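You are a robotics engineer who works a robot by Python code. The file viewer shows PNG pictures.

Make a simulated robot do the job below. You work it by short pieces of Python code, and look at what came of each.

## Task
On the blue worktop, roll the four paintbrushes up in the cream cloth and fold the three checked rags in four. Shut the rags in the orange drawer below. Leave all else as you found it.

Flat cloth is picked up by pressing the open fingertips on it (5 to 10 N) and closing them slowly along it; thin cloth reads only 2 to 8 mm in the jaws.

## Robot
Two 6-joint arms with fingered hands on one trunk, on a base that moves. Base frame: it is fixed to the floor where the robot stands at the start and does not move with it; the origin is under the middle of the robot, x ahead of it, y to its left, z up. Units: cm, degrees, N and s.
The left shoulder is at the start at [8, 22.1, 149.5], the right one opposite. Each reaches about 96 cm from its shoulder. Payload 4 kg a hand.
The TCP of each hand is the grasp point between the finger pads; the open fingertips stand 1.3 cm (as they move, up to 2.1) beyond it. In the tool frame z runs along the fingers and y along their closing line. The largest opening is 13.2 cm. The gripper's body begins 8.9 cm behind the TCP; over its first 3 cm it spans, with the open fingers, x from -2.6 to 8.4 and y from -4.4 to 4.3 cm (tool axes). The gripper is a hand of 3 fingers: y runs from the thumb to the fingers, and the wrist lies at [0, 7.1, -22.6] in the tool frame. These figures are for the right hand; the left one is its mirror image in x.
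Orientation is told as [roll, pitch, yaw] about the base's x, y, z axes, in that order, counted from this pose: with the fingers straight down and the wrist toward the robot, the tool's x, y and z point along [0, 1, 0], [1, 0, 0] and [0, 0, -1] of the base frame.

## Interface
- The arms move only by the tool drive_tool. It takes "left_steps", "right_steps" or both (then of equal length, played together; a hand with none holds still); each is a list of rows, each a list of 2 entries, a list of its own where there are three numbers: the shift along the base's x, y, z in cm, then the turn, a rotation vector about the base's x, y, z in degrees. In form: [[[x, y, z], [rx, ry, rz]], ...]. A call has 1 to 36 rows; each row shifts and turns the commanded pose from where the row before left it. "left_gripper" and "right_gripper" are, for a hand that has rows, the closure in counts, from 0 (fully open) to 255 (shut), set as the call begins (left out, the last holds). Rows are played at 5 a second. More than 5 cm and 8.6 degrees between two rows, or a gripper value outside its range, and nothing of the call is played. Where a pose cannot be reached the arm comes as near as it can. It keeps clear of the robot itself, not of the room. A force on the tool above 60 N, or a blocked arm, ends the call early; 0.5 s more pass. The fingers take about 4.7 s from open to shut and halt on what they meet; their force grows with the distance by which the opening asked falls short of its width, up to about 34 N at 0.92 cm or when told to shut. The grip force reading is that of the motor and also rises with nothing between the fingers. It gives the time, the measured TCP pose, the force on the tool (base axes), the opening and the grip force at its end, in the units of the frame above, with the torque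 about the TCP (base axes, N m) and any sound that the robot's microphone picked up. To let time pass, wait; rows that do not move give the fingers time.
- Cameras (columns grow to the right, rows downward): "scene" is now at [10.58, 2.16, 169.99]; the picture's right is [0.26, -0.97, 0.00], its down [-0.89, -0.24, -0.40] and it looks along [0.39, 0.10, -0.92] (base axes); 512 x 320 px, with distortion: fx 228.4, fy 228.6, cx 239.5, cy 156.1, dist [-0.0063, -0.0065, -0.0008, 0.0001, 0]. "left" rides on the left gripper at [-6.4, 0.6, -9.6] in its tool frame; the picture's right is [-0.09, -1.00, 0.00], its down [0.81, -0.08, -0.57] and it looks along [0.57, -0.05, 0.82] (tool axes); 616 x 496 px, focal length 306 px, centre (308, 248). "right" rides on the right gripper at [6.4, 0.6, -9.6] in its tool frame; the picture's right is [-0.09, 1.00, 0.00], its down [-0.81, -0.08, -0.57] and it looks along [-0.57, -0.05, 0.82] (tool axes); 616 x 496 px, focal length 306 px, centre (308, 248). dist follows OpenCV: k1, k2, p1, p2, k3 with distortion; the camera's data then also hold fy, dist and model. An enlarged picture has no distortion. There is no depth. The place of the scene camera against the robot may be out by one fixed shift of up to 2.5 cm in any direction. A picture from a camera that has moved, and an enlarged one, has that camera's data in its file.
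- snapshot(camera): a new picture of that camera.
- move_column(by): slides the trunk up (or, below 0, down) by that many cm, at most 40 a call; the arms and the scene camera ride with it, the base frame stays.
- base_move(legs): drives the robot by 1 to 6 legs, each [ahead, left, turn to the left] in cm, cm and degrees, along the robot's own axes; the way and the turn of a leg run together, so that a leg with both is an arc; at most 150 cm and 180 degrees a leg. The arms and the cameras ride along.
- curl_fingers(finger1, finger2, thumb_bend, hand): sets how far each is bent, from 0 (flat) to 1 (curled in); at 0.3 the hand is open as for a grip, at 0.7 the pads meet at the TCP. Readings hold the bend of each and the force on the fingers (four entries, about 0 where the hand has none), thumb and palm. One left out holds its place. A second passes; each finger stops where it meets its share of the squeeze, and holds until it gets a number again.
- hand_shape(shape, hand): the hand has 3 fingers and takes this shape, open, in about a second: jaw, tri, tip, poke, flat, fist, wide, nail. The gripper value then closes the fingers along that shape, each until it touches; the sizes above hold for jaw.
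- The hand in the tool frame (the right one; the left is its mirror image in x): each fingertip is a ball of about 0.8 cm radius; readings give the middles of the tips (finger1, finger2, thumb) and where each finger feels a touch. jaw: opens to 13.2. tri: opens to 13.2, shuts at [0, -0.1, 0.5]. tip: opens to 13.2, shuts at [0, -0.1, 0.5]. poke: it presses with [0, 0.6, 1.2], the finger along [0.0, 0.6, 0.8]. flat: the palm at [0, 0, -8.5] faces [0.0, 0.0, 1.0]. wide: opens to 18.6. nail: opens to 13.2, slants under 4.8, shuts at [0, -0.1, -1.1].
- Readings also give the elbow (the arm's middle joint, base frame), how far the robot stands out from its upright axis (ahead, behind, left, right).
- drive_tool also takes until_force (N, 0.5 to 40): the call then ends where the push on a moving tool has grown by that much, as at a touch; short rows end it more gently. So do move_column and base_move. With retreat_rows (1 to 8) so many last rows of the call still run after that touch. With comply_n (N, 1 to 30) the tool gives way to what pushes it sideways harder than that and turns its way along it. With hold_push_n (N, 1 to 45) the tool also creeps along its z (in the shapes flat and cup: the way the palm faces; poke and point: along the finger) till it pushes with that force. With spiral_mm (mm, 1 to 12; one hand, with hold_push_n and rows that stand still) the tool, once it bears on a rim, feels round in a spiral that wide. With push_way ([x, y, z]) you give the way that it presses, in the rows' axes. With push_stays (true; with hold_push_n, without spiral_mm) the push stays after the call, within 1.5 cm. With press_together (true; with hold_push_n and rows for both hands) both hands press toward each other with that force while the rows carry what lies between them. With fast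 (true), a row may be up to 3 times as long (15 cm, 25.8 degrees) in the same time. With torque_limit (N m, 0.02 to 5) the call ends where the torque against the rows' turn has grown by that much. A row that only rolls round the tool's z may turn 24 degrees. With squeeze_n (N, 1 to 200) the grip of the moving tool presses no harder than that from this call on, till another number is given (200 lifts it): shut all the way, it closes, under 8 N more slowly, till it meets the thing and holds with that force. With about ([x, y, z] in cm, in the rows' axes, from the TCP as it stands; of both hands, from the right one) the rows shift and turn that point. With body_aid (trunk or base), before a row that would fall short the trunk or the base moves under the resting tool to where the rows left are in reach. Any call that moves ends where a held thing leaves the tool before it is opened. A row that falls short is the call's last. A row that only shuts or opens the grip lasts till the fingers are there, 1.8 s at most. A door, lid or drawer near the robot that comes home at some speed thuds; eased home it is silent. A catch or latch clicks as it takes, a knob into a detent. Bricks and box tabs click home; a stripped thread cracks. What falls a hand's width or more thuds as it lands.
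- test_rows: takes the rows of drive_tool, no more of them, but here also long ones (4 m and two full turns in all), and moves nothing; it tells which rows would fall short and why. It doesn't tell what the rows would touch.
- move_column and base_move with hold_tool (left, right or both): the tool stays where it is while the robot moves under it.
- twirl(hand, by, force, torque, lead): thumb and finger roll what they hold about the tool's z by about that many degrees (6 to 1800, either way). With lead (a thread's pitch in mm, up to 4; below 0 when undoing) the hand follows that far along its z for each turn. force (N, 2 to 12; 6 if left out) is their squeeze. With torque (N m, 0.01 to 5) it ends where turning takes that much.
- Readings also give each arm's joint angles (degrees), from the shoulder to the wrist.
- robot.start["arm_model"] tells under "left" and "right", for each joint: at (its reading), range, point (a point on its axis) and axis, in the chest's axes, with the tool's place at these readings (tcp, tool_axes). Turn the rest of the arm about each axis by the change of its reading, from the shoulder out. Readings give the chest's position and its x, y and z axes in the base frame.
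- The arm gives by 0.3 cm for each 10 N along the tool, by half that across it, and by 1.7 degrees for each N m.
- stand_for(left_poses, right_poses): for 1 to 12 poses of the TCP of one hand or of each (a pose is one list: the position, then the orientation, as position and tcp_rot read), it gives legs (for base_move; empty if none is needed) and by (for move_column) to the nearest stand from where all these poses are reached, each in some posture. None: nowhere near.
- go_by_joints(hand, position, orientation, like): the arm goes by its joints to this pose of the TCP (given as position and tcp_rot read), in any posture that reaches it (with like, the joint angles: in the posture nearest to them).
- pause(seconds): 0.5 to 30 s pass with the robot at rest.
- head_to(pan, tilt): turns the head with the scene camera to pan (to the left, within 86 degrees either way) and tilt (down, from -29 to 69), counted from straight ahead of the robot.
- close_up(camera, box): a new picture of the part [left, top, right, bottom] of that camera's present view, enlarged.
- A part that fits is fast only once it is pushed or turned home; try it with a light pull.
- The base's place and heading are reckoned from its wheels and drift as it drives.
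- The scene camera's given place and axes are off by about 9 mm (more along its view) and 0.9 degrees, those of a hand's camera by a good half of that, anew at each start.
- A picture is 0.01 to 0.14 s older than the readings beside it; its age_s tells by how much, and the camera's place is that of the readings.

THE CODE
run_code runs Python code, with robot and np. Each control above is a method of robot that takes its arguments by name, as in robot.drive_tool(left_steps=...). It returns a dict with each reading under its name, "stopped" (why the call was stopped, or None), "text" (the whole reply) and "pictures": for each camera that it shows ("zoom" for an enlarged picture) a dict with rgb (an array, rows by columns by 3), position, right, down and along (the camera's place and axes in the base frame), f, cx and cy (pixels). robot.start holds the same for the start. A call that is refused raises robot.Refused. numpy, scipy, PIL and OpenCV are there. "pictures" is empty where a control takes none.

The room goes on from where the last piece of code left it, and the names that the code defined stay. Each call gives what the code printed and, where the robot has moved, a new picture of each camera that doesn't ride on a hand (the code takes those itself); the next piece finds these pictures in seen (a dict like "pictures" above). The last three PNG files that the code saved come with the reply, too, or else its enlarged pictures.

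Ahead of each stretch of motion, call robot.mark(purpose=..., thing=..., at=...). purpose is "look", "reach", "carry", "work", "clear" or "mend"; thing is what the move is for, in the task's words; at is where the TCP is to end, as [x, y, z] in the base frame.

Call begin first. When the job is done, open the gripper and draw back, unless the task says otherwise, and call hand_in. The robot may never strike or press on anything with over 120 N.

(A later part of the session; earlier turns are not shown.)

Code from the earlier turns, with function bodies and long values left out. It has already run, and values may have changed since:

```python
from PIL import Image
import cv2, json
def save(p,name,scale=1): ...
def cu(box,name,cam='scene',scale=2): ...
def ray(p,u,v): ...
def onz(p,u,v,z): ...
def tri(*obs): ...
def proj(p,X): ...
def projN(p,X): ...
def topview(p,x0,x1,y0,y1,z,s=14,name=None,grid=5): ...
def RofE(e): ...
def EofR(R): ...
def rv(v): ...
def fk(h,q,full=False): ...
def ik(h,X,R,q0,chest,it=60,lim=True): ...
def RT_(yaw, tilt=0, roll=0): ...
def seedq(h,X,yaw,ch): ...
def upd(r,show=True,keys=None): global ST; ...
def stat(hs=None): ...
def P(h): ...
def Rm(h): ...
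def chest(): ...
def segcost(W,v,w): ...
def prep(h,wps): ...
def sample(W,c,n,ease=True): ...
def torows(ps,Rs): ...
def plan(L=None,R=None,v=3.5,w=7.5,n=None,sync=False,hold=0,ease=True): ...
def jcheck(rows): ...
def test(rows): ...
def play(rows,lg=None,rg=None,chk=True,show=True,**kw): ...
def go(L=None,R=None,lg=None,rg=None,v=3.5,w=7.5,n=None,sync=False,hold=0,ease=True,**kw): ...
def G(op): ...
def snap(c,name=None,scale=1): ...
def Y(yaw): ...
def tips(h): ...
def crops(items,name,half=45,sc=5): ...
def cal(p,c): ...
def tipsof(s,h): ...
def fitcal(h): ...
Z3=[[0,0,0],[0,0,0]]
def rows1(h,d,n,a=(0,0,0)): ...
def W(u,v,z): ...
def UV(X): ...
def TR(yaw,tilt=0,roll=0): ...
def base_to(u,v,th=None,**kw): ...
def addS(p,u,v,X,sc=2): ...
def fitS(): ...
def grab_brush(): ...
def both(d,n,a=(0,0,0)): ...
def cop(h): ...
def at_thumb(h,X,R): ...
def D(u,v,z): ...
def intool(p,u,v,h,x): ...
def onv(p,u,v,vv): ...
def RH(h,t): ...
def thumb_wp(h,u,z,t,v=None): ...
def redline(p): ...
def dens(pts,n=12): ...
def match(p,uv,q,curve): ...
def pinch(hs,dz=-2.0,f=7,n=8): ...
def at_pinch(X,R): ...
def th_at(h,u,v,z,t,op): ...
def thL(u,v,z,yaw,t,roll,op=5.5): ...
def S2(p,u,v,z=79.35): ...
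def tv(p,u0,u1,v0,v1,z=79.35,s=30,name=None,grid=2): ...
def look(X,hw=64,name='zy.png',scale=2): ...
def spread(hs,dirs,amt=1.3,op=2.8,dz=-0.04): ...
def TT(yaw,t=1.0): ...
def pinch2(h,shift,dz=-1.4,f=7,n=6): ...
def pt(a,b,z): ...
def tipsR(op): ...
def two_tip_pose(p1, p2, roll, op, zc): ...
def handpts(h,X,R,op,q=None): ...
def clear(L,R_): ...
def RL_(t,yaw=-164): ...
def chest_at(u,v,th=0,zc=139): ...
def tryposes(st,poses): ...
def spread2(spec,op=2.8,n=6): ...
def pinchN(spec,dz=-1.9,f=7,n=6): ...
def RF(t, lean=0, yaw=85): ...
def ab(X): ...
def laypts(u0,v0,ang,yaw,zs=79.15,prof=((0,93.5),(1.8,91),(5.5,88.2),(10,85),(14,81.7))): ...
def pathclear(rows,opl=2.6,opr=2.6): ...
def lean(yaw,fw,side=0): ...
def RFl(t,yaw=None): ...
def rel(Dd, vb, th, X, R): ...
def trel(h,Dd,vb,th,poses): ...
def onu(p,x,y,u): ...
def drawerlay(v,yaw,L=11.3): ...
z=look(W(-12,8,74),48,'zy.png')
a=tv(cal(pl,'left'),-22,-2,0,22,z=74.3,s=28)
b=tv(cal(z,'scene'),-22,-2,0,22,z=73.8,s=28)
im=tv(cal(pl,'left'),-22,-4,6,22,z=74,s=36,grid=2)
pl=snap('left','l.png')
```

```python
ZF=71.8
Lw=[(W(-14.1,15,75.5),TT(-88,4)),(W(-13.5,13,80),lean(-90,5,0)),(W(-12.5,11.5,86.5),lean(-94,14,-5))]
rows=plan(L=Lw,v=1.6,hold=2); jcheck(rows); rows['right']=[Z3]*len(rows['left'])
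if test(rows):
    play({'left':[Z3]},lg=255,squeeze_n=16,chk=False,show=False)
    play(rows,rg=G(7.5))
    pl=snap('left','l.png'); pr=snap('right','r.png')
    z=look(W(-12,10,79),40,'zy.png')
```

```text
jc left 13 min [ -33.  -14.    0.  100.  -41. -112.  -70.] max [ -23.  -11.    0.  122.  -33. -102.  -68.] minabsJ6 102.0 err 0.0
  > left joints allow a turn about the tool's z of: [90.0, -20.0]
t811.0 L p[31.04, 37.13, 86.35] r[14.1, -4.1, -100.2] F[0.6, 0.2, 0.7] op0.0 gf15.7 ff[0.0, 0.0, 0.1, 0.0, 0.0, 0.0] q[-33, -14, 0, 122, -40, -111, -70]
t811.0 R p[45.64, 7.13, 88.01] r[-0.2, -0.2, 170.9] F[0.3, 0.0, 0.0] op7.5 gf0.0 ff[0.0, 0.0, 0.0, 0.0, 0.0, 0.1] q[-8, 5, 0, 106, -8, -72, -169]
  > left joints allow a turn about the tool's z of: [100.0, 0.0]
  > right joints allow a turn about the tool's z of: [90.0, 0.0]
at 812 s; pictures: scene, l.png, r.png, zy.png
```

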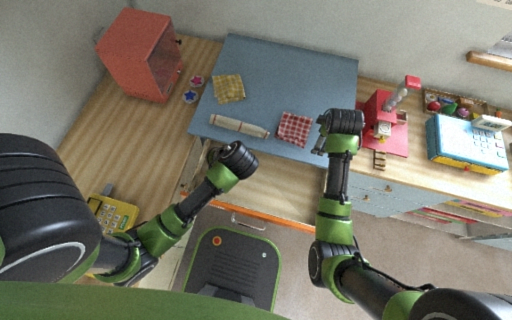

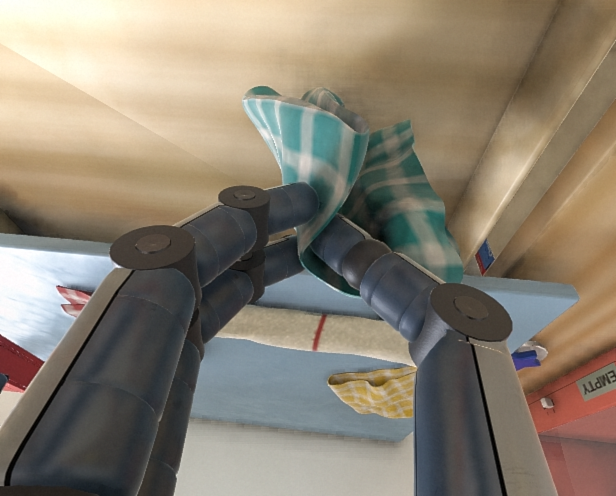

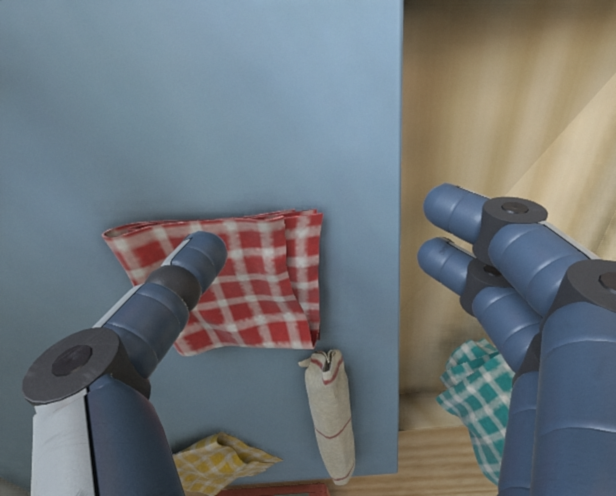

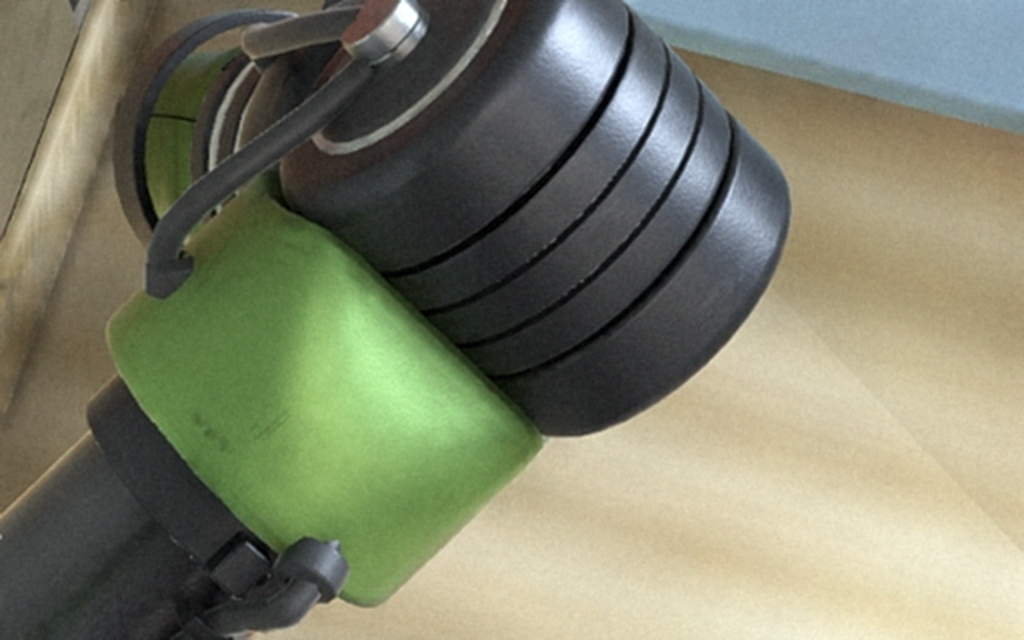

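```python
zl=cu([220,60,500,330],'a.png','left',1.6)
zr=cu([400,320,560,496],'b.png','right',1.6)
```

```text
at 812 s; pictures: a.png, b.png
```

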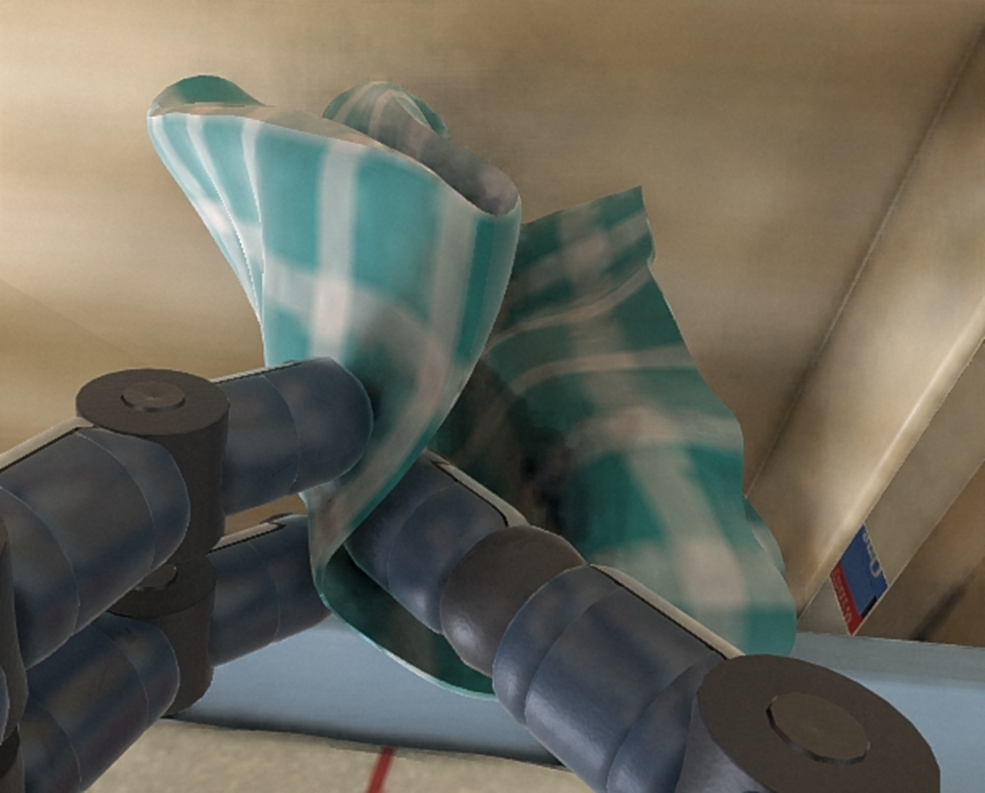

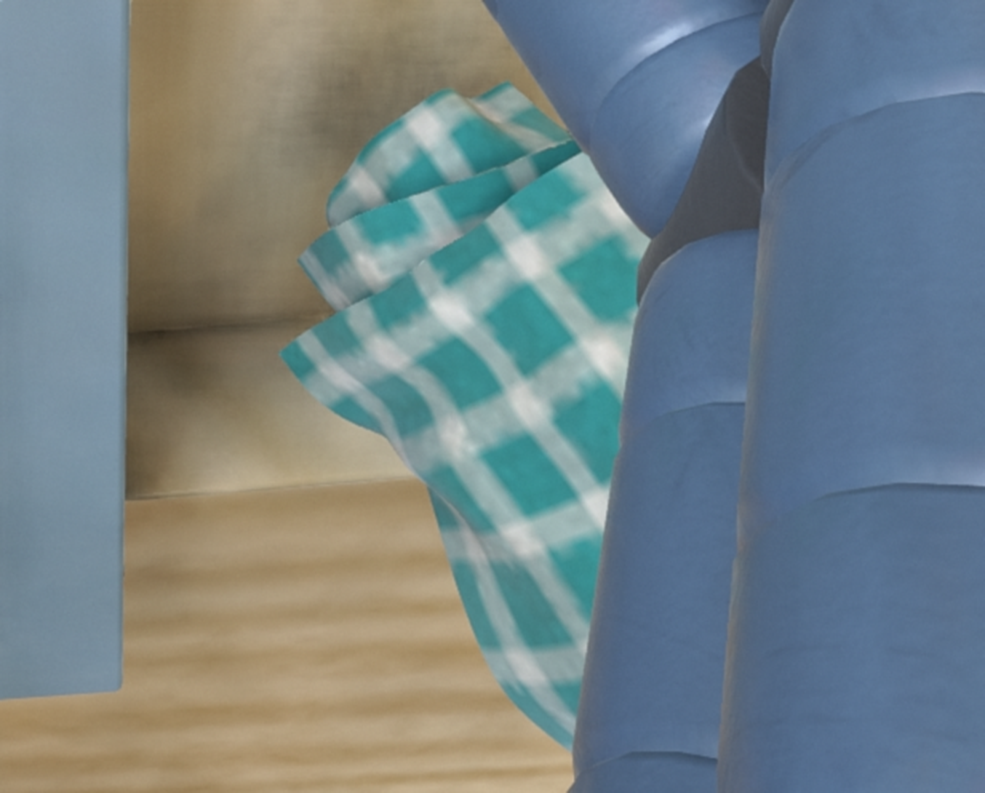

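```python
Lw=[(W(-13,4,87),lean(-130,6,0)),(W(-14,-5,86.5),TR(-168)),(W(-14,-7,84),TR(-172)),(W(-14,-5,81.8),TR(-172)),(W(-13.8,1,81.2),TR(-170)),(W(-13.6,6,81.0),TR(-160))]
Rw=[(W(5,-19,88),TR(175)),(W(5,-22,88),TR(172))]+[(W(5,-22,88),TR(172))]*4
rows=plan(L=Lw,R=Rw,sync=True,v=1.9); jcheck(rows); pc=pathclear(rows,0,7.5); print(min(pc))
if min(pc)>2.5 and test(rows):
    robot.mark(purpose='mend',thing='green checked rag',at=Lw[-1][0].tolist())
    play(rows)
    pl=snap('left','l.png'); pr=snap('right','r.png')
    zl=cu([200,30,480,330],'a.png','left',1.5)
```

```text
jc left 22 min [ -55.  -15.    0.  106.  -46. -110. -123.] max [-34.  -2.   0. 122. -33. -77. -72.] minabsJ6 77.0 err 0.0
  jc right 22 min [  -8.    5.    0.  105.   -8.  -72. -171.] max [  -2.    5.    0.  106.   -7.  -71. -168.] minabsJ6 71.0 err 0.0
4.2
t816.7 L p[29.28, 31.82, 80.95] r[-0.1, -0.1, -165.7] F[0.5, -0.5, 0.8] op0.0 gf16.0 ff[0.1, 0.1, 0.0, 0.0, 0.0, 0.0] q[-40, -15, 0, 114, -35, -79, -119]
t816.7 R p[45.18, 2.1, 87.98] r[0.0, 0.0, 166.3] F[-0.4, -0.4, -0.5] op7.5 gf0.0 ff[0.0, 0.0, 0.0, 0.1, 0.0, 0.1] q[-2, 4, 0, 107, -7, -72, -170]
  > left joints allow a turn about the tool's z of: [40.0, -50.0]
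  > right joints allow a turn about the tool's z of: [90.0, 0.0]
at 817 s; pictures: scene, l.png, r.png, a.png
```

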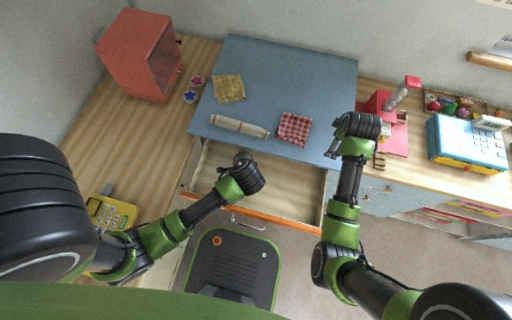

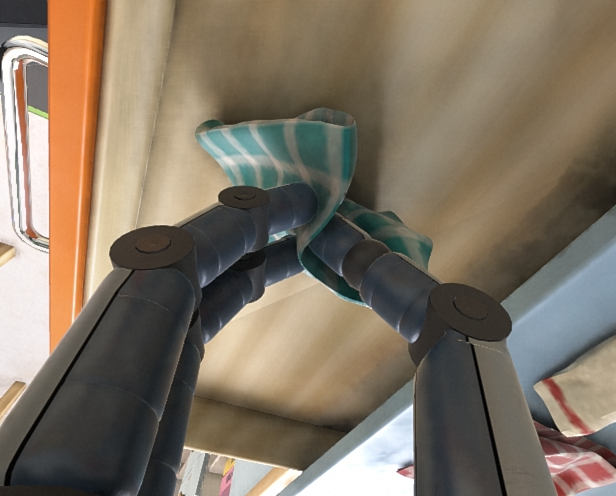

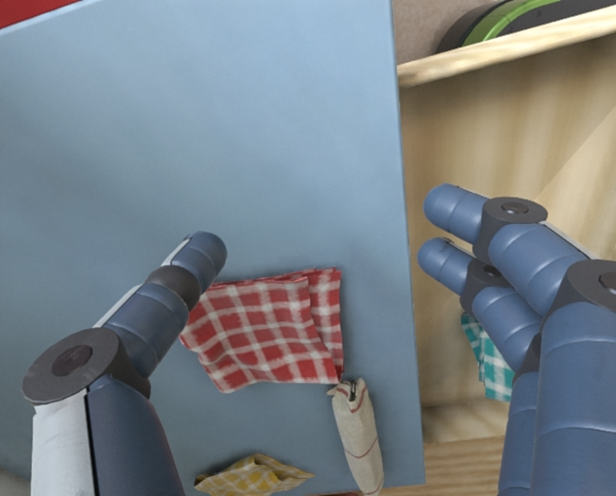

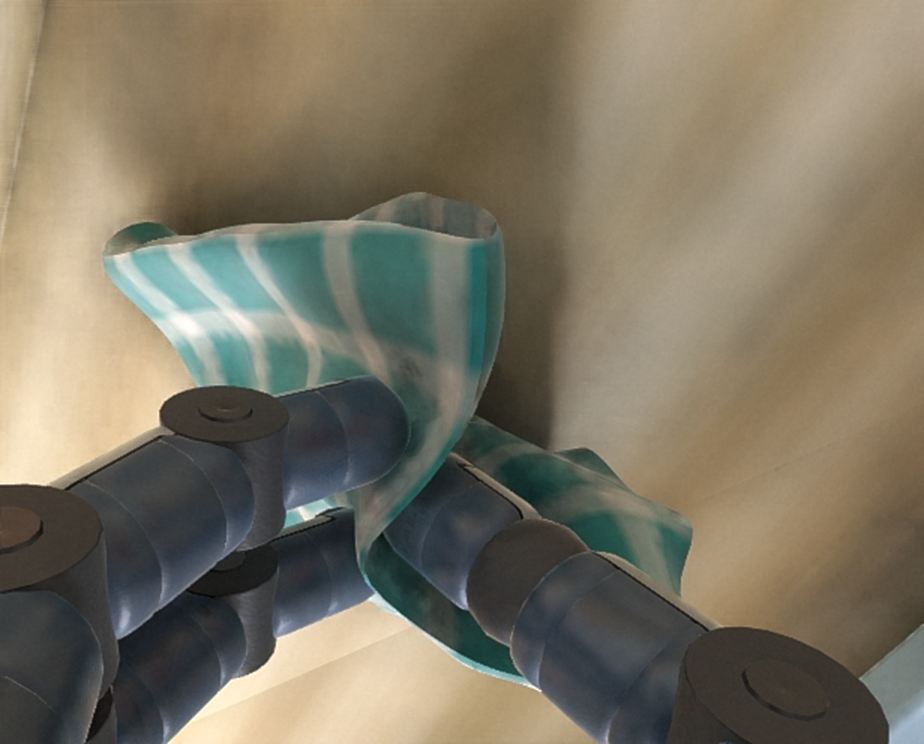

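```python
c=cal(pl,'left'); print('TCP',UV(P('left')))
for px in ((432,240),(393,211),(360,205),(428,268),(197,128),(330,109)):
    print(px,[UV(onz(c,*px,zz)) for zz in (72.1,74)])
zr=cu([440,290,540,410],'b.png','right',1.4)
cr=cal(pr,'right'); print([UV(onz(cr,461,316,zz)) for zz in (72.1,74)])
z=look(W(-12,3,74),40,'zy.png')
```

```text
TCP [-13.69   5.99  80.95]
(432, 240) [array([-2.86,  4.53, 72.1 ]), array([-4.21,  5.28, 74.  ])]
(393, 211) [array([-6.74,  5.27, 72.1 ]), array([-7.69,  5.95, 74.  ])]
(360, 205) [array([-8.98,  4.69, 72.1 ]), array([-9.7 ,  5.42, 74.  ])]
(428, 268) [array([-1.48,  2.33, 72.1 ]), array([-2.97,  3.3 , 74.  ])]
(197, 128) [array([-20.07,   4.85,  72.1 ]), array([-19.65,   5.57,  74.  ])]
(330, 109) [array([-13.59,   9.1 ,  72.1 ]), array([-13.84,   9.38,  74.  ])]
[array([-7.26,  2.91, 72.1 ]), array([-6.4 ,  0.51, 74.  ])]
at 817 s; pictures: b.png, zy.png
```

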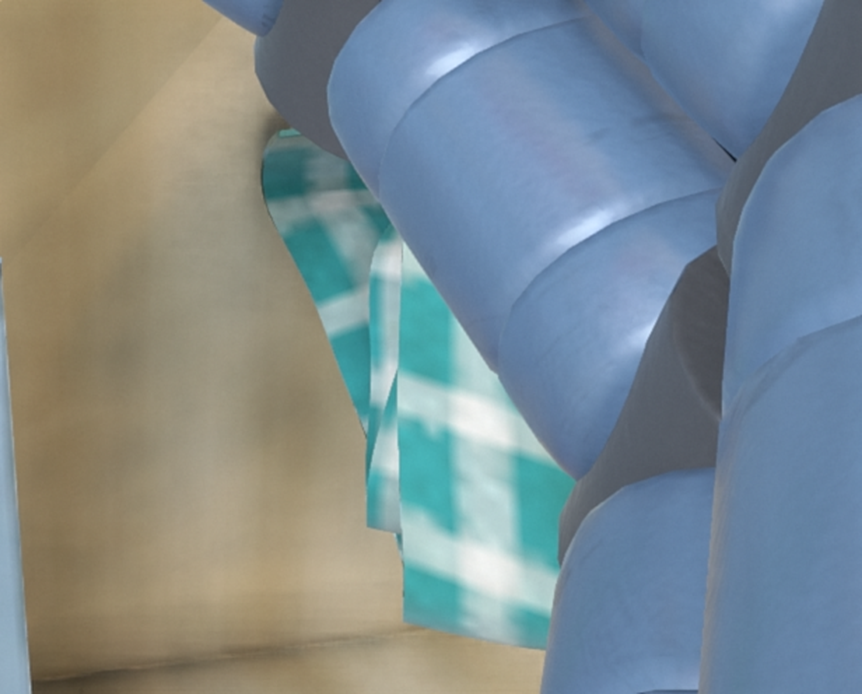

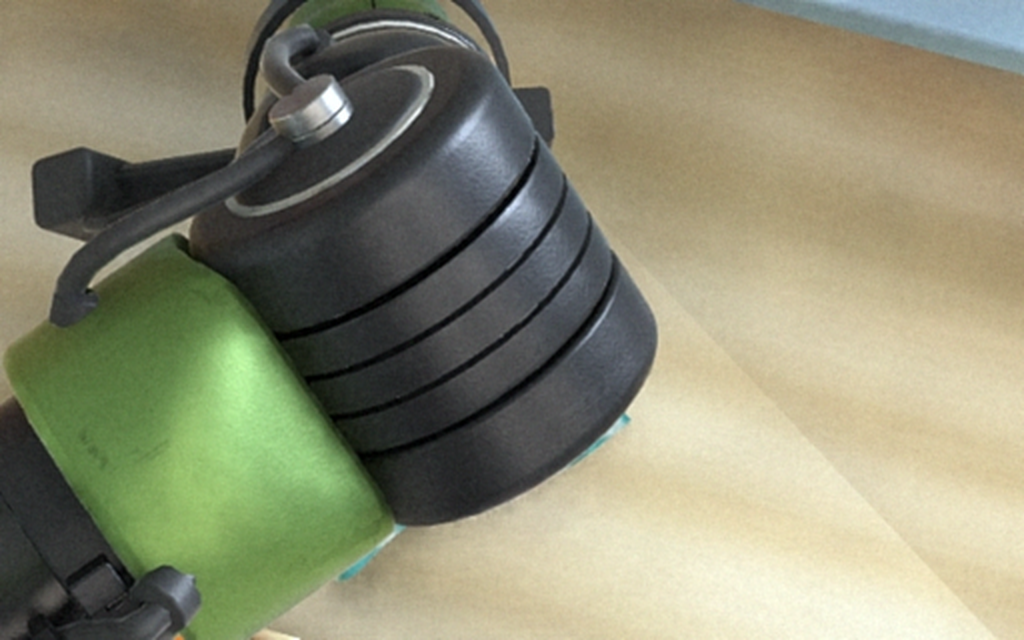

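```python
Lw=[(W(-13.7,10,79.8),TR(-156)),(W(-13.7,14,77.2),TR(-152)),(W(-13.7,17.2,ZF+2.7),TR(-150))]
robot.mark(purpose='carry',thing='green checked rag',at=Lw[-1][0].tolist())
rows=plan(L=Lw,v=1.5); play(rows)
pl=snap('left','l.png'); pr=snap('right','r.png')
zr=cu([420,320,530,440],'b.png','right',1.4)
z=look(W(-12,10,74),40,'zy.png')
```

```text
t819.3 L p[30.36, 42.94, 74.52] r[0.2, -0.2, -155.7] F[0.3, -0.5, 1.5] op0.0 gf15.6 ff[0.0, 0.1, 0.1, 0.0, 0.0, 0.1] q[-20, -22, 0, 109, -33, -63, -121]
  > left joints allow a turn about the tool's z of: [30.0, -80.0]
at 819 s; pictures: scene, r.png, b.png, zy.png
```

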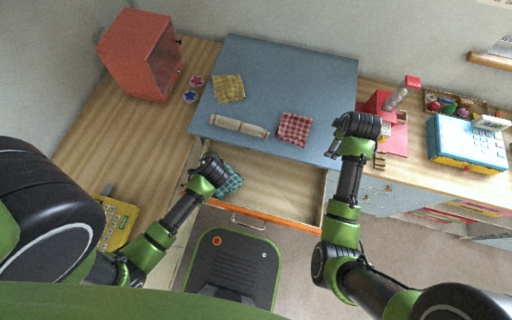

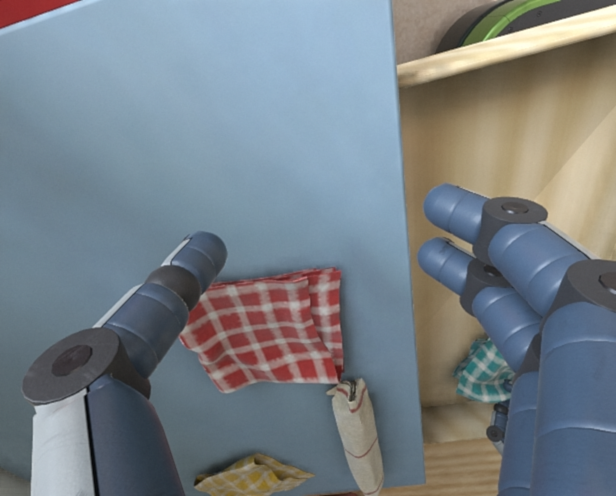

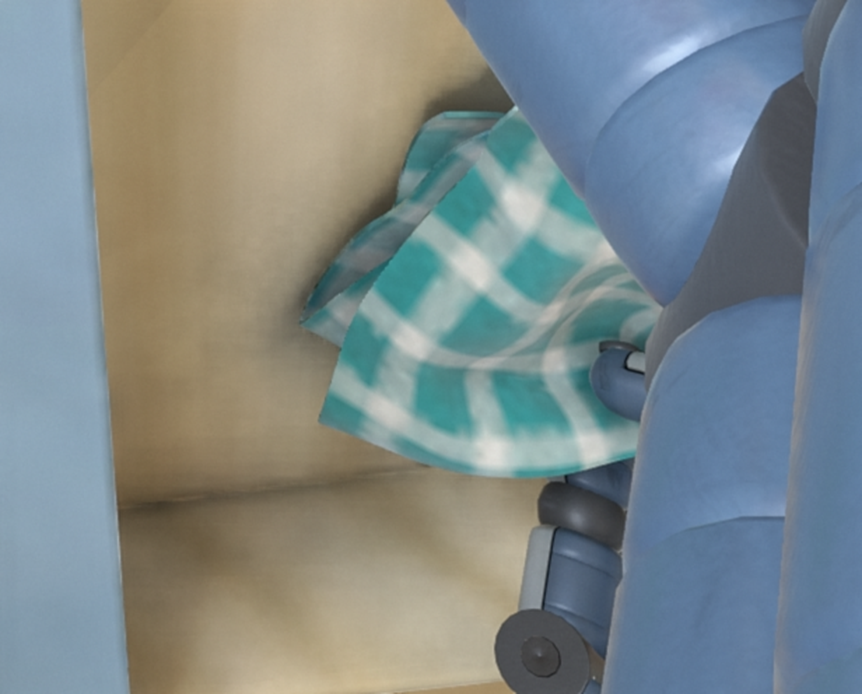

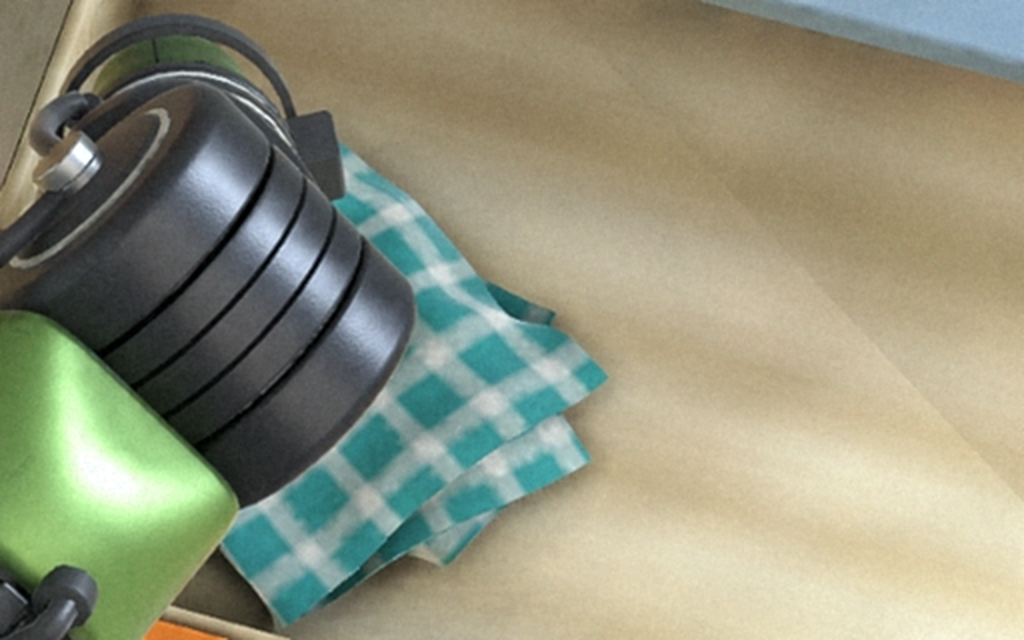

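```python
robot.mark(purpose='clear',thing='green checked rag',at=W(-12,19,86).tolist())
play({'left':[Z3]+rows1('left',D(1.3,1.3,.4),6)['left']},lg=G(2.8))
rows=plan(L=[(W(-12.3,18.8,79),TR(-152)),(W(-9,20,86),TR(-162))],v=2.5); play(rows)
pl=snap('left','l.png'); pr=snap('right')
zr=cu([420,320,530,440],'b.png','right',1.4)
z=look(W(-12,10,74),40,'zy.png')
```

```text
t821.8 L p[31.8, 44.07, 74.91] r[0.3, -0.2, -155.7] F[0.1, -0.2, 0.8] op2.72 gf0.1 ff[0.0, 0.0, 0.1, 0.0, 0.1, 0.1] q[-16, -20, 0, 108, -32, -62, -125]
  > left joints allow a turn about the tool's z of: [30.0, -80.0]
t823.7 L p[35.33, 45.36, 86.02] r[-0.1, 0.0, -167.2] F[0.1, 0.2, 0.9] op2.73 gf0.0 ff[0.0, 0.0, 0.0, 0.0, 0.0, 0.0] q[-9, -17, 0, 124, -18, -72, -152]
  > left joints allow a turn about the tool's z of: [10.0, -70.0]
at 824 s; pictures: scene, l.png, b.png, zy.png
```

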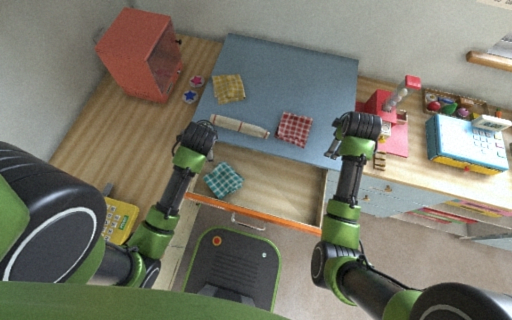

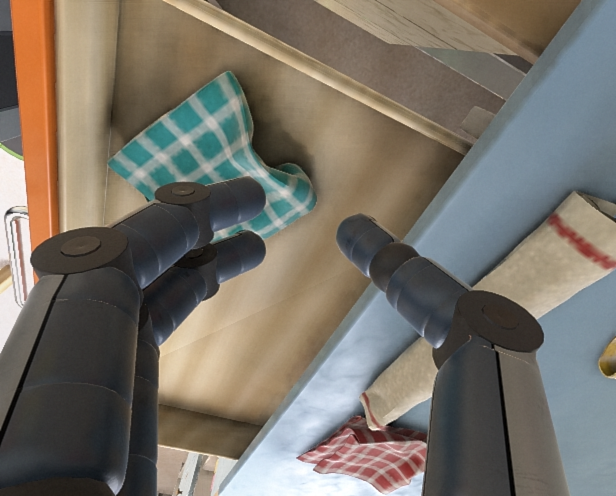

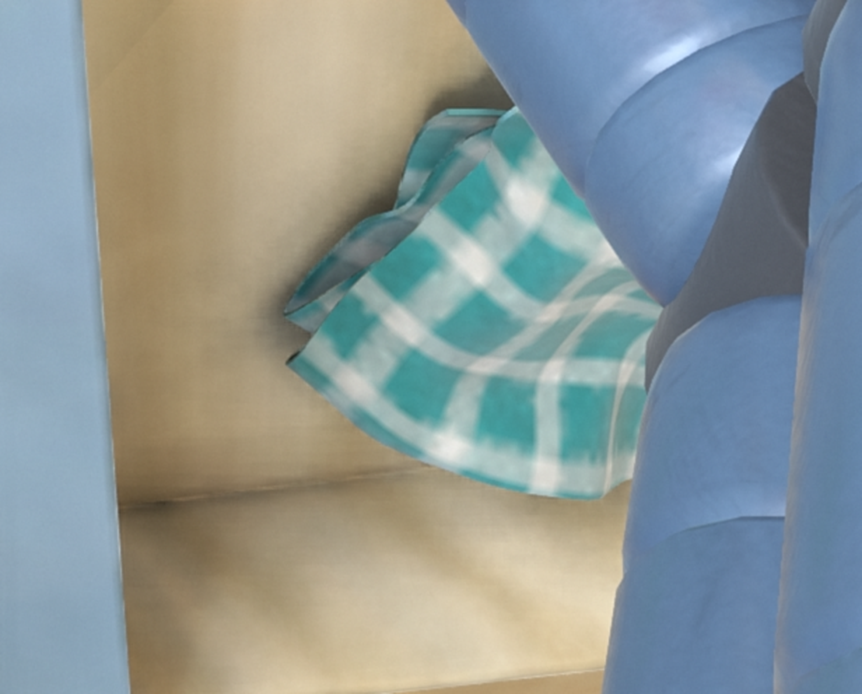

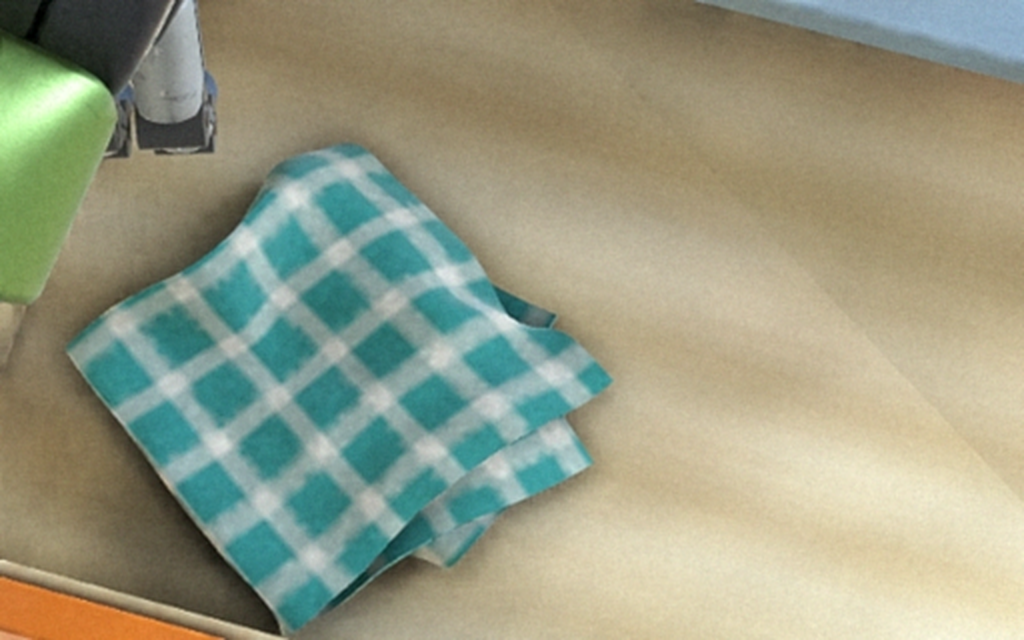

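```python
zl=cu([90,50,340,270],'a.png','left',1.6)
b=tv(cal(z,'scene'),-24,-2,-2,24,z=73,s=32,name='tv.png')
cs=cal(z,'scene'); c=cal(pl,'left')
print('spine near end',UV(tri((cs,68/2,352/2),(c,230,70))[0]),'hem near',UV(tri((cs,290/2,632/2),(c,108,163))[0]))
print('spine far',UV(tri((cs,345/2,146/2),(c,316,203))[0]), 'spine mid',UV(tri((cs,243/2,240/2),(c,250,143))[0]))
```

```text
spine near end [-15.17  22.03  73.01] hem near [-21.8   12.6   73.52]
spine far [-6.15 15.71 73.08] spine mid [-11.64  18.12  74.96]
at 824 s; pictures: a.png, tv.png
```

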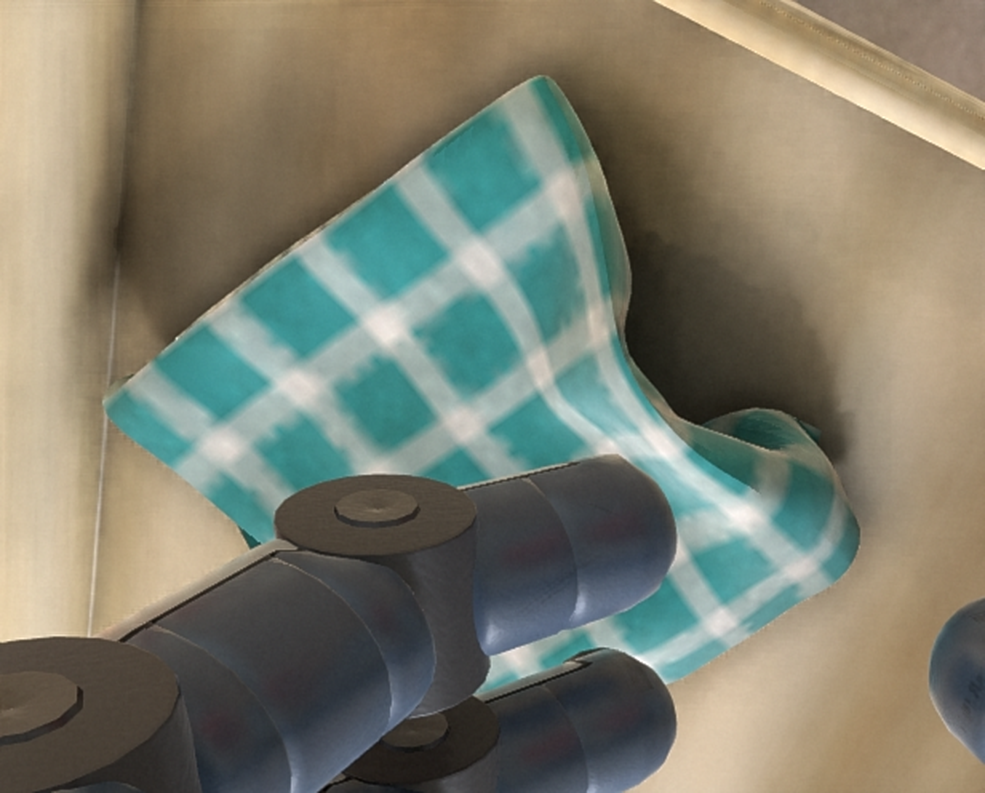

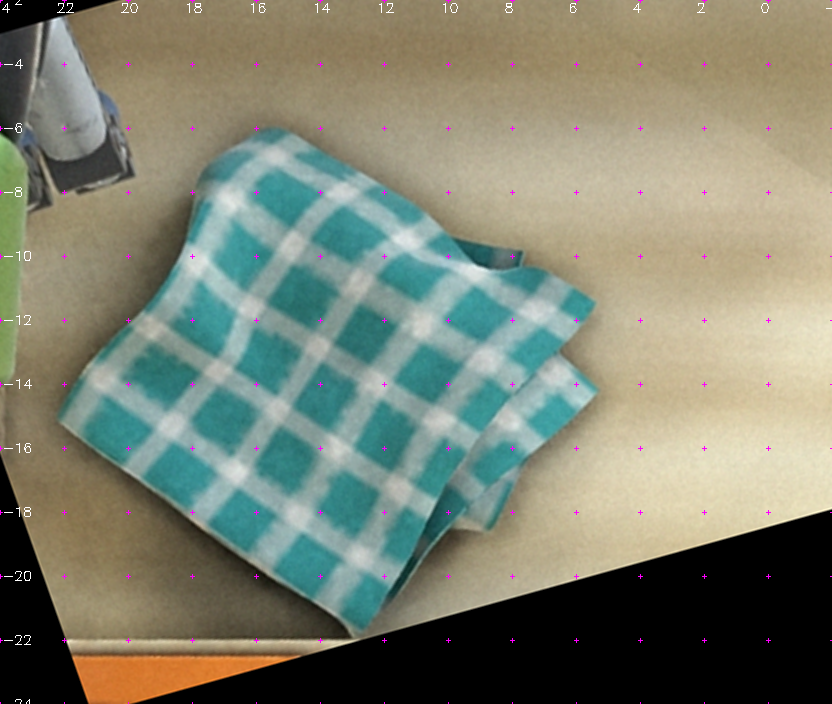

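```python
zr=look(W(13,-9,80),28,'a.png')
cs=cal(zr,'scene'); a=tv(cs,2,24,-20,2,z=80,s=28)
pr=snap('right'); b=tv(cal(pr,'right'),2,24,-20,2,z=80,s=28)
Image.fromarray(np.hstack([a,b])).save('tv.png')
def LN(yaw,t,sd): return rv(D(1,0,0)*sd)@TT(yaw,t)
for sd in (6,8,10):
    print(sd,clear((W(18.3,-4.8,80.7),LN(-182,5,-sd),2.8),(W(18.3,-13.2,80.7),LN(180,5,sd),3.4)),clear((W(-15,-12,74.5),LN(-182,0,-sd),2.8),(W(-15,-20.5,74.5),LN(178,0,sd),2.8))[0])
print(UV(W(0,0,0)+LN(180,0,10)@np.array([0,7.1,-22.6])))
```

```text
6 (np.float64(2.4), 25, 25, 'lowR', 81.2, array([  -7.,   29.,    0.,   59.,    1.,  -53., -172.])) 2.2
8 (np.float64(3.8), 23, 23, 'lowR', 81.2, array([  -6.,   29.,    0.,   60.,    4.,  -53., -173.])) 3.8
10 (np.float64(4.4), 0, 5, 'lowR', 81.2, array([  -5.,   29.,    0.,   60.,    6.,  -53., -174.])) 4.4
[-7.1  -3.92 22.26]
at 824 s; pictures: a.png, tv.png
```

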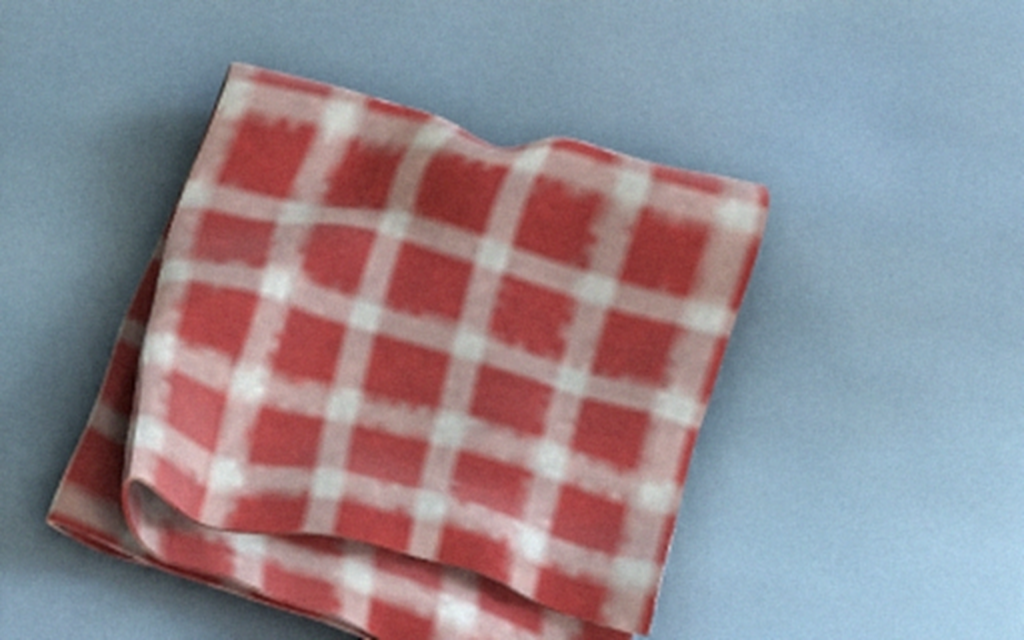

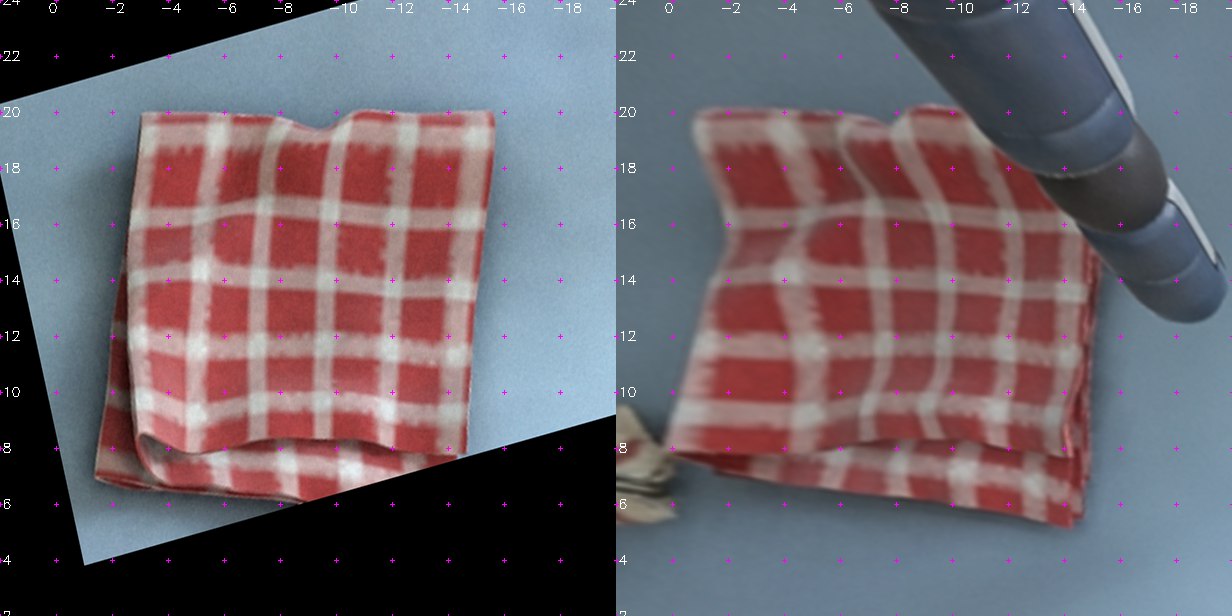

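```python
Lw=[(W(3,12,89),LN(-172,2,-3)),(W(15,-3,87),LN(-181,6,-8)),(W(18.2,-5.2,83.3),LN(-181,7,-8))]
Rw=[(W(8,-20,88),LN(173,2,2)),(W(16,-15.5,86.5),LN(177,6,8)),(W(18.0,-13.3,83.3),LN(177,7,8))]
rows=plan(L=Lw,R=Rw,sync=True,v=3.2); jcheck(rows); print(min(pathclear(rows,2.9,3.3)))
if test(rows):
    robot.mark(purpose='reach',thing='red checked rag',at=W(16.8,-5.2,80.7).tolist())
    play(rows,lg=G(2.9),rg=G(3.3))
    pl=snap('left','l.png'); pr=snap('right','r.png')
    ims=[]
    for p_,h in ((pl,'left'),(pr,'right')):
        im=tv(cal(p_,h),10,24,-18,0,z=80.6,s=32)
        for hh in ('left','right'):
            for t_ in tips(hh):
                q=UV(t_); cv2.circle(im,(int((0-q[1])*32),int((24-q[0])*32)),26,(255,255,0),2)
        ims.append(im)
    Image.fromarray(np.hstack(ims)).save('tv.png'); print([UV(t_) for h in ('left','right') for t_ in tips(h)])
```

```text
jc left 15 min [ -23.  -15.    0.   45.  -17.  -77. -158.] max [  -9.   40.    0.  123.   -6.  -52. -153.] minabsJ6 52.0 err 0.0
  jc right 15 min [  -6.    5.    0.   63.   -7.  -72. -171.] max [  -2.   30.    0.  106.    3.  -60. -169.] minabsJ6 60.0 err 0.0
3.4
t827.2 L p[59.92, 17.49, 83.29] r[7.9, -6.6, 172.3] F[0.6, 0.1, 1.3] op2.86 gf0.1 ff[0.0, 0.0, 0.0, 0.0, 0.1, 0.1] q[-23, 39, 0, 48, -7, -53, -153]
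t827.2 R p[58.91, 9.59, 83.28] r[-7.8, -7.1, 172.3] F[-0.4, -1.7, 0.1] op3.23 gf0.0 ff[0.1, 0.0, 0.1, 0.1, 0.0, 0.0] q[-6, 28, 0, 66, 2, -60, -169]
  > left joints allow a turn about the tool's z of: [10.0, -40.0]
  > right joints allow a turn about the tool's z of: [90.0, 0.0]
[array([15.94, -4.11, 82.85]), array([15.97, -6.47, 83.22]), array([20.5 , -5.47, 82.59]), array([ 15.34, -14.24,  82.91]), array([ 15.44, -11.89,  83.17]), array([ 20.29, -13.25,  82.59])]
at 827 s; pictures: scene, l.png, r.png, tv.png
```

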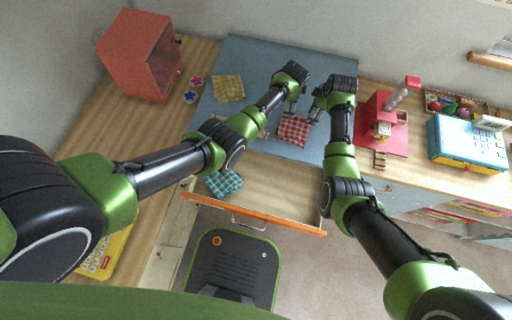

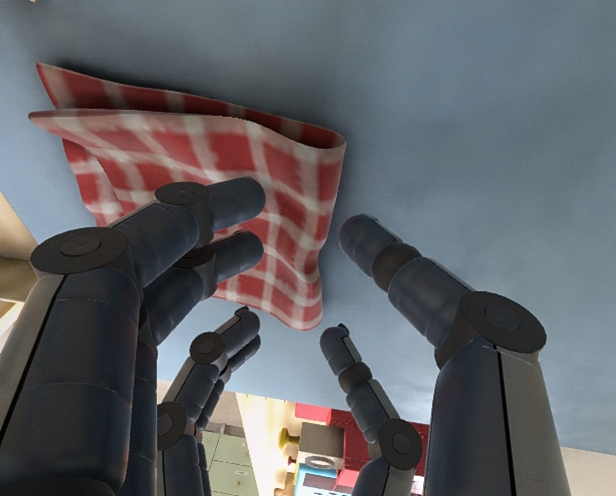

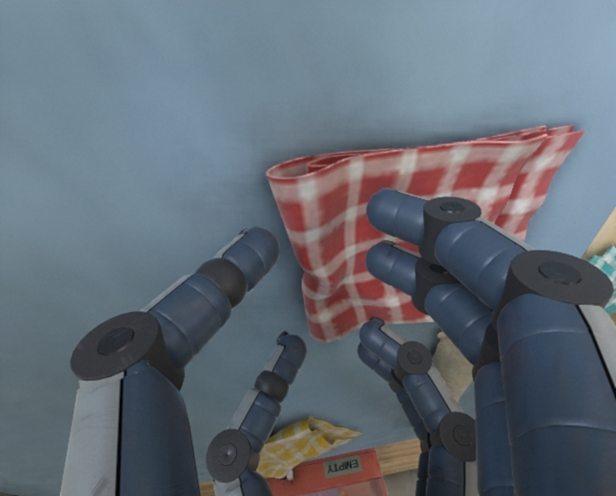

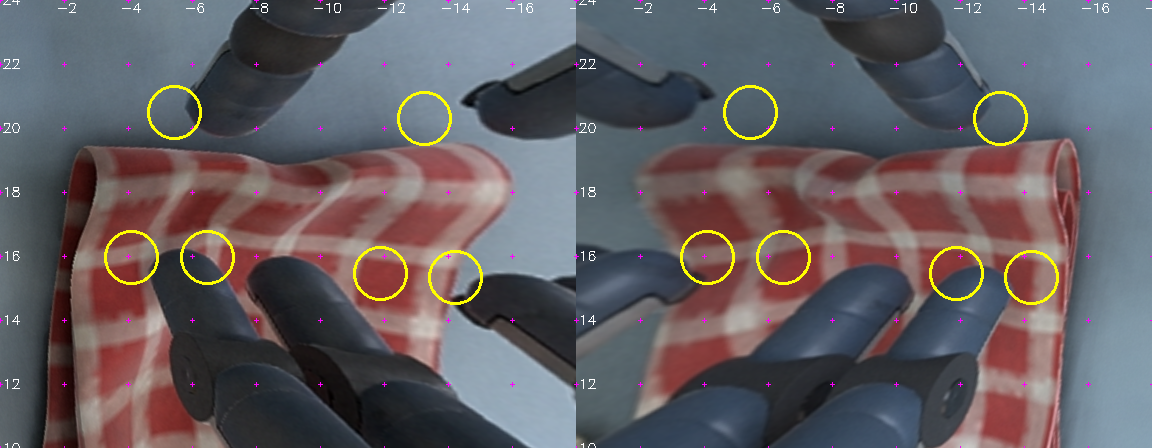

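```python
play({**rows1('left',D(0,.25,-2.9),7),**rows1('right',D(.3,0,-2.9),7)},until_force=4,show=False)
play({'left':[Z3]*5,'right':[Z3]*5},hold_push_n=7,chk=False,show=False)
print([cop(h) for h in ('left','right')],[UV(t_) for h in ('left','right') for t_ in tips(h)])
play({'left':rows1('left',D(-1.3,0,0),7)['left']+[Z3]*3,'right':rows1('right',D(-1.5,0,0),7)['right']+[Z3]*3},lg=255,rg=255,hold_push_n=7,squeeze_n=7,chk=False)
pl=snap('left','l.png'); pr=snap('right','r.png')
```

```text
STOPPED: stopped in row 7 (right hand): the force on the tool changed by as much as was asked; the commanded pose now lies on the row's line, as far along as the tool got
  > left joints allow a turn about the tool's z of: [10.0, -30.0]
  > right joints allow a turn about the tool's z of: [70.0, 0.0]
  > stopped in row 7 (right hand): the force on the tool changed by as much as was asked; the commanded pose now lies on the row's line, as far along as the tool got
  > left joints allow a turn about the tool's z of: [10.0, -30.0]
  > right joints allow a turn about the tool's z of: [70.0, 0.0]
[(array([0.41, 0.94, 7.7 ]), array([1.28, 0.75])), (array([-0.26, -1.43,  6.  ]), array([2.51, 0.88]))] [array([16.06, -3.9 , 80.31]), array([16.08, -6.26, 80.68]), array([20.49, -5.27, 80.16]), array([ 15.68, -14.35,  80.31]), array([ 15.71, -11.87,  80.61]), array([ 20.73, -13.24,  80.03])]
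t833.2 L p[58.79, 17.7, 80.77] r[8.0, -6.3, 172.2] F[1.4, -1.6, 7.1] op0.42 gf7.0 ff[0.1, 0.1, 0.0, 0.1, 0.1, 0.0] q[-24, 38, 0, 46, -8, -50, -152]
t833.2 R p[57.75, 9.79, 80.73] r[-7.9, -6.9, 172.3] F[0.3, 0.2, 4.5] op0.11 gf7.2 ff[0.1, 0.1, 0.0, 0.1, 0.0, 0.0] q[-6, 27, 0, 64, 1, -57, -168]
  > left joints allow a turn about the tool's z of: [10.0, -40.0]
  > right joints allow a turn about the tool's z of: [80.0, 0.0]
at 833 s; pictures: scene, l.png, r.png
```

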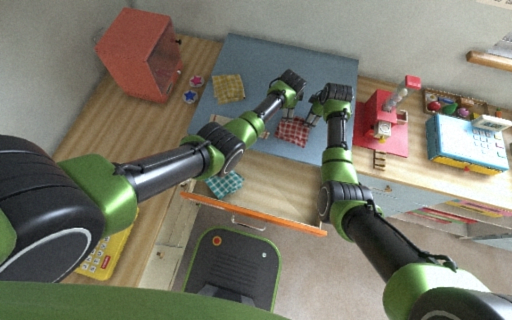

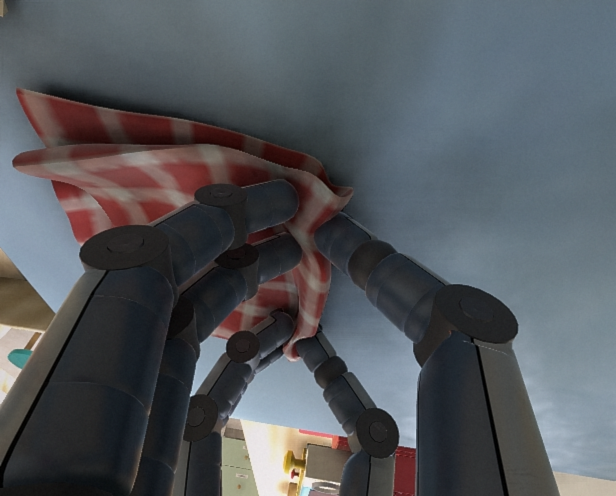

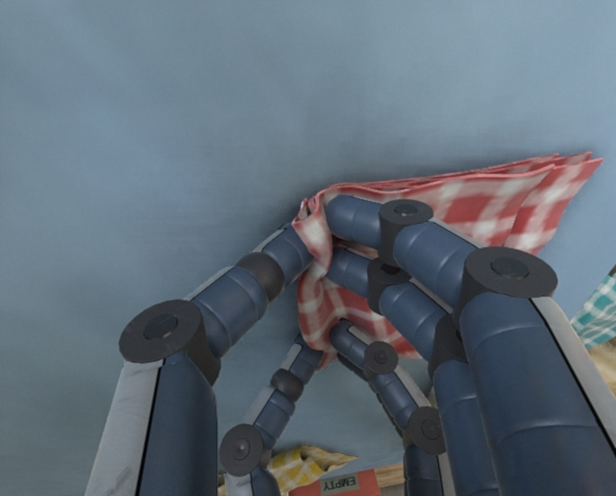

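```python
def two(u,v,z,sep=8.5,t=0,sd=8,yl=-181,yr=177,du=0): return (W(u+du,v+sep/2,z),LN(yl,t,-sd)),(W(u,v-sep/2,z),LN(yr,t,sd))
print(UV(P('left')),UV(P('right')))
pts_=[two(16.6,-9.15,82.5,8.35,6),two(14.5,-10,88,8.5,3),two(12.5,-12,94,8.6),two(2,-16,94,8.6),two(-3.6,-16.2,91,8.6),two(-3.6,-16.2,86.5,8.6)]
rows=plan(L=[p_[0] for p_ in pts_],R=[p_[1] for p_ in pts_],sync=True,v=2.4,hold=2); jcheck(rows); print(min(pathclear(rows,0,0)))
if test(rows):
    robot.mark(purpose='carry',thing='red checked rag',at=W(-15,-12,74.5).tolist())
    play(rows,lg=255,rg=255,squeeze_n=18)
    pl=snap('left','l.png'); pr=snap('right','r.png')
    z=look(W(-4,-16,80),40,'zy.png')
```

```text
[17.05 -5.21 80.77] [ 16.78 -13.18  80.73]
  jc left 20 min [ -44.    9.    0.   49.  -22.  -81. -152.] max [ -23.   37.    0.  103.   -8.  -51. -134.] minabsJ6 51.0 err 0.0
  jc right 20 min [  -7.   -9.    0.   65.    1.  -82. -176.] max [   2.   27.    0.  124.    5.  -58. -168.] minabsJ6 58.0 err 0.0
3.5
TEST: right hand would fall short: row 12 (row 12: joint 6 at its end (1 is at the shoulder); short by 2.4 cm and 1.0 degrees; the last pose is in reach with the trunk moved by -20.0 cm; with body_aid the robot looks for a place from which the rows are in reach)
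left fingertips at the last pose, as now bent (base frame): [[36.6, 14.5, 85.6], [36.7, 12.0, 85.8], [38.8, 13.0, 85.8]]
right fingertips at the last pose, as now bent (base frame): [[35.6, 3.5, 85.6], [36.1, 5.8, 85.8], [37.7, 4.4, 85.8]]
at 833 s; pictures: scene
```

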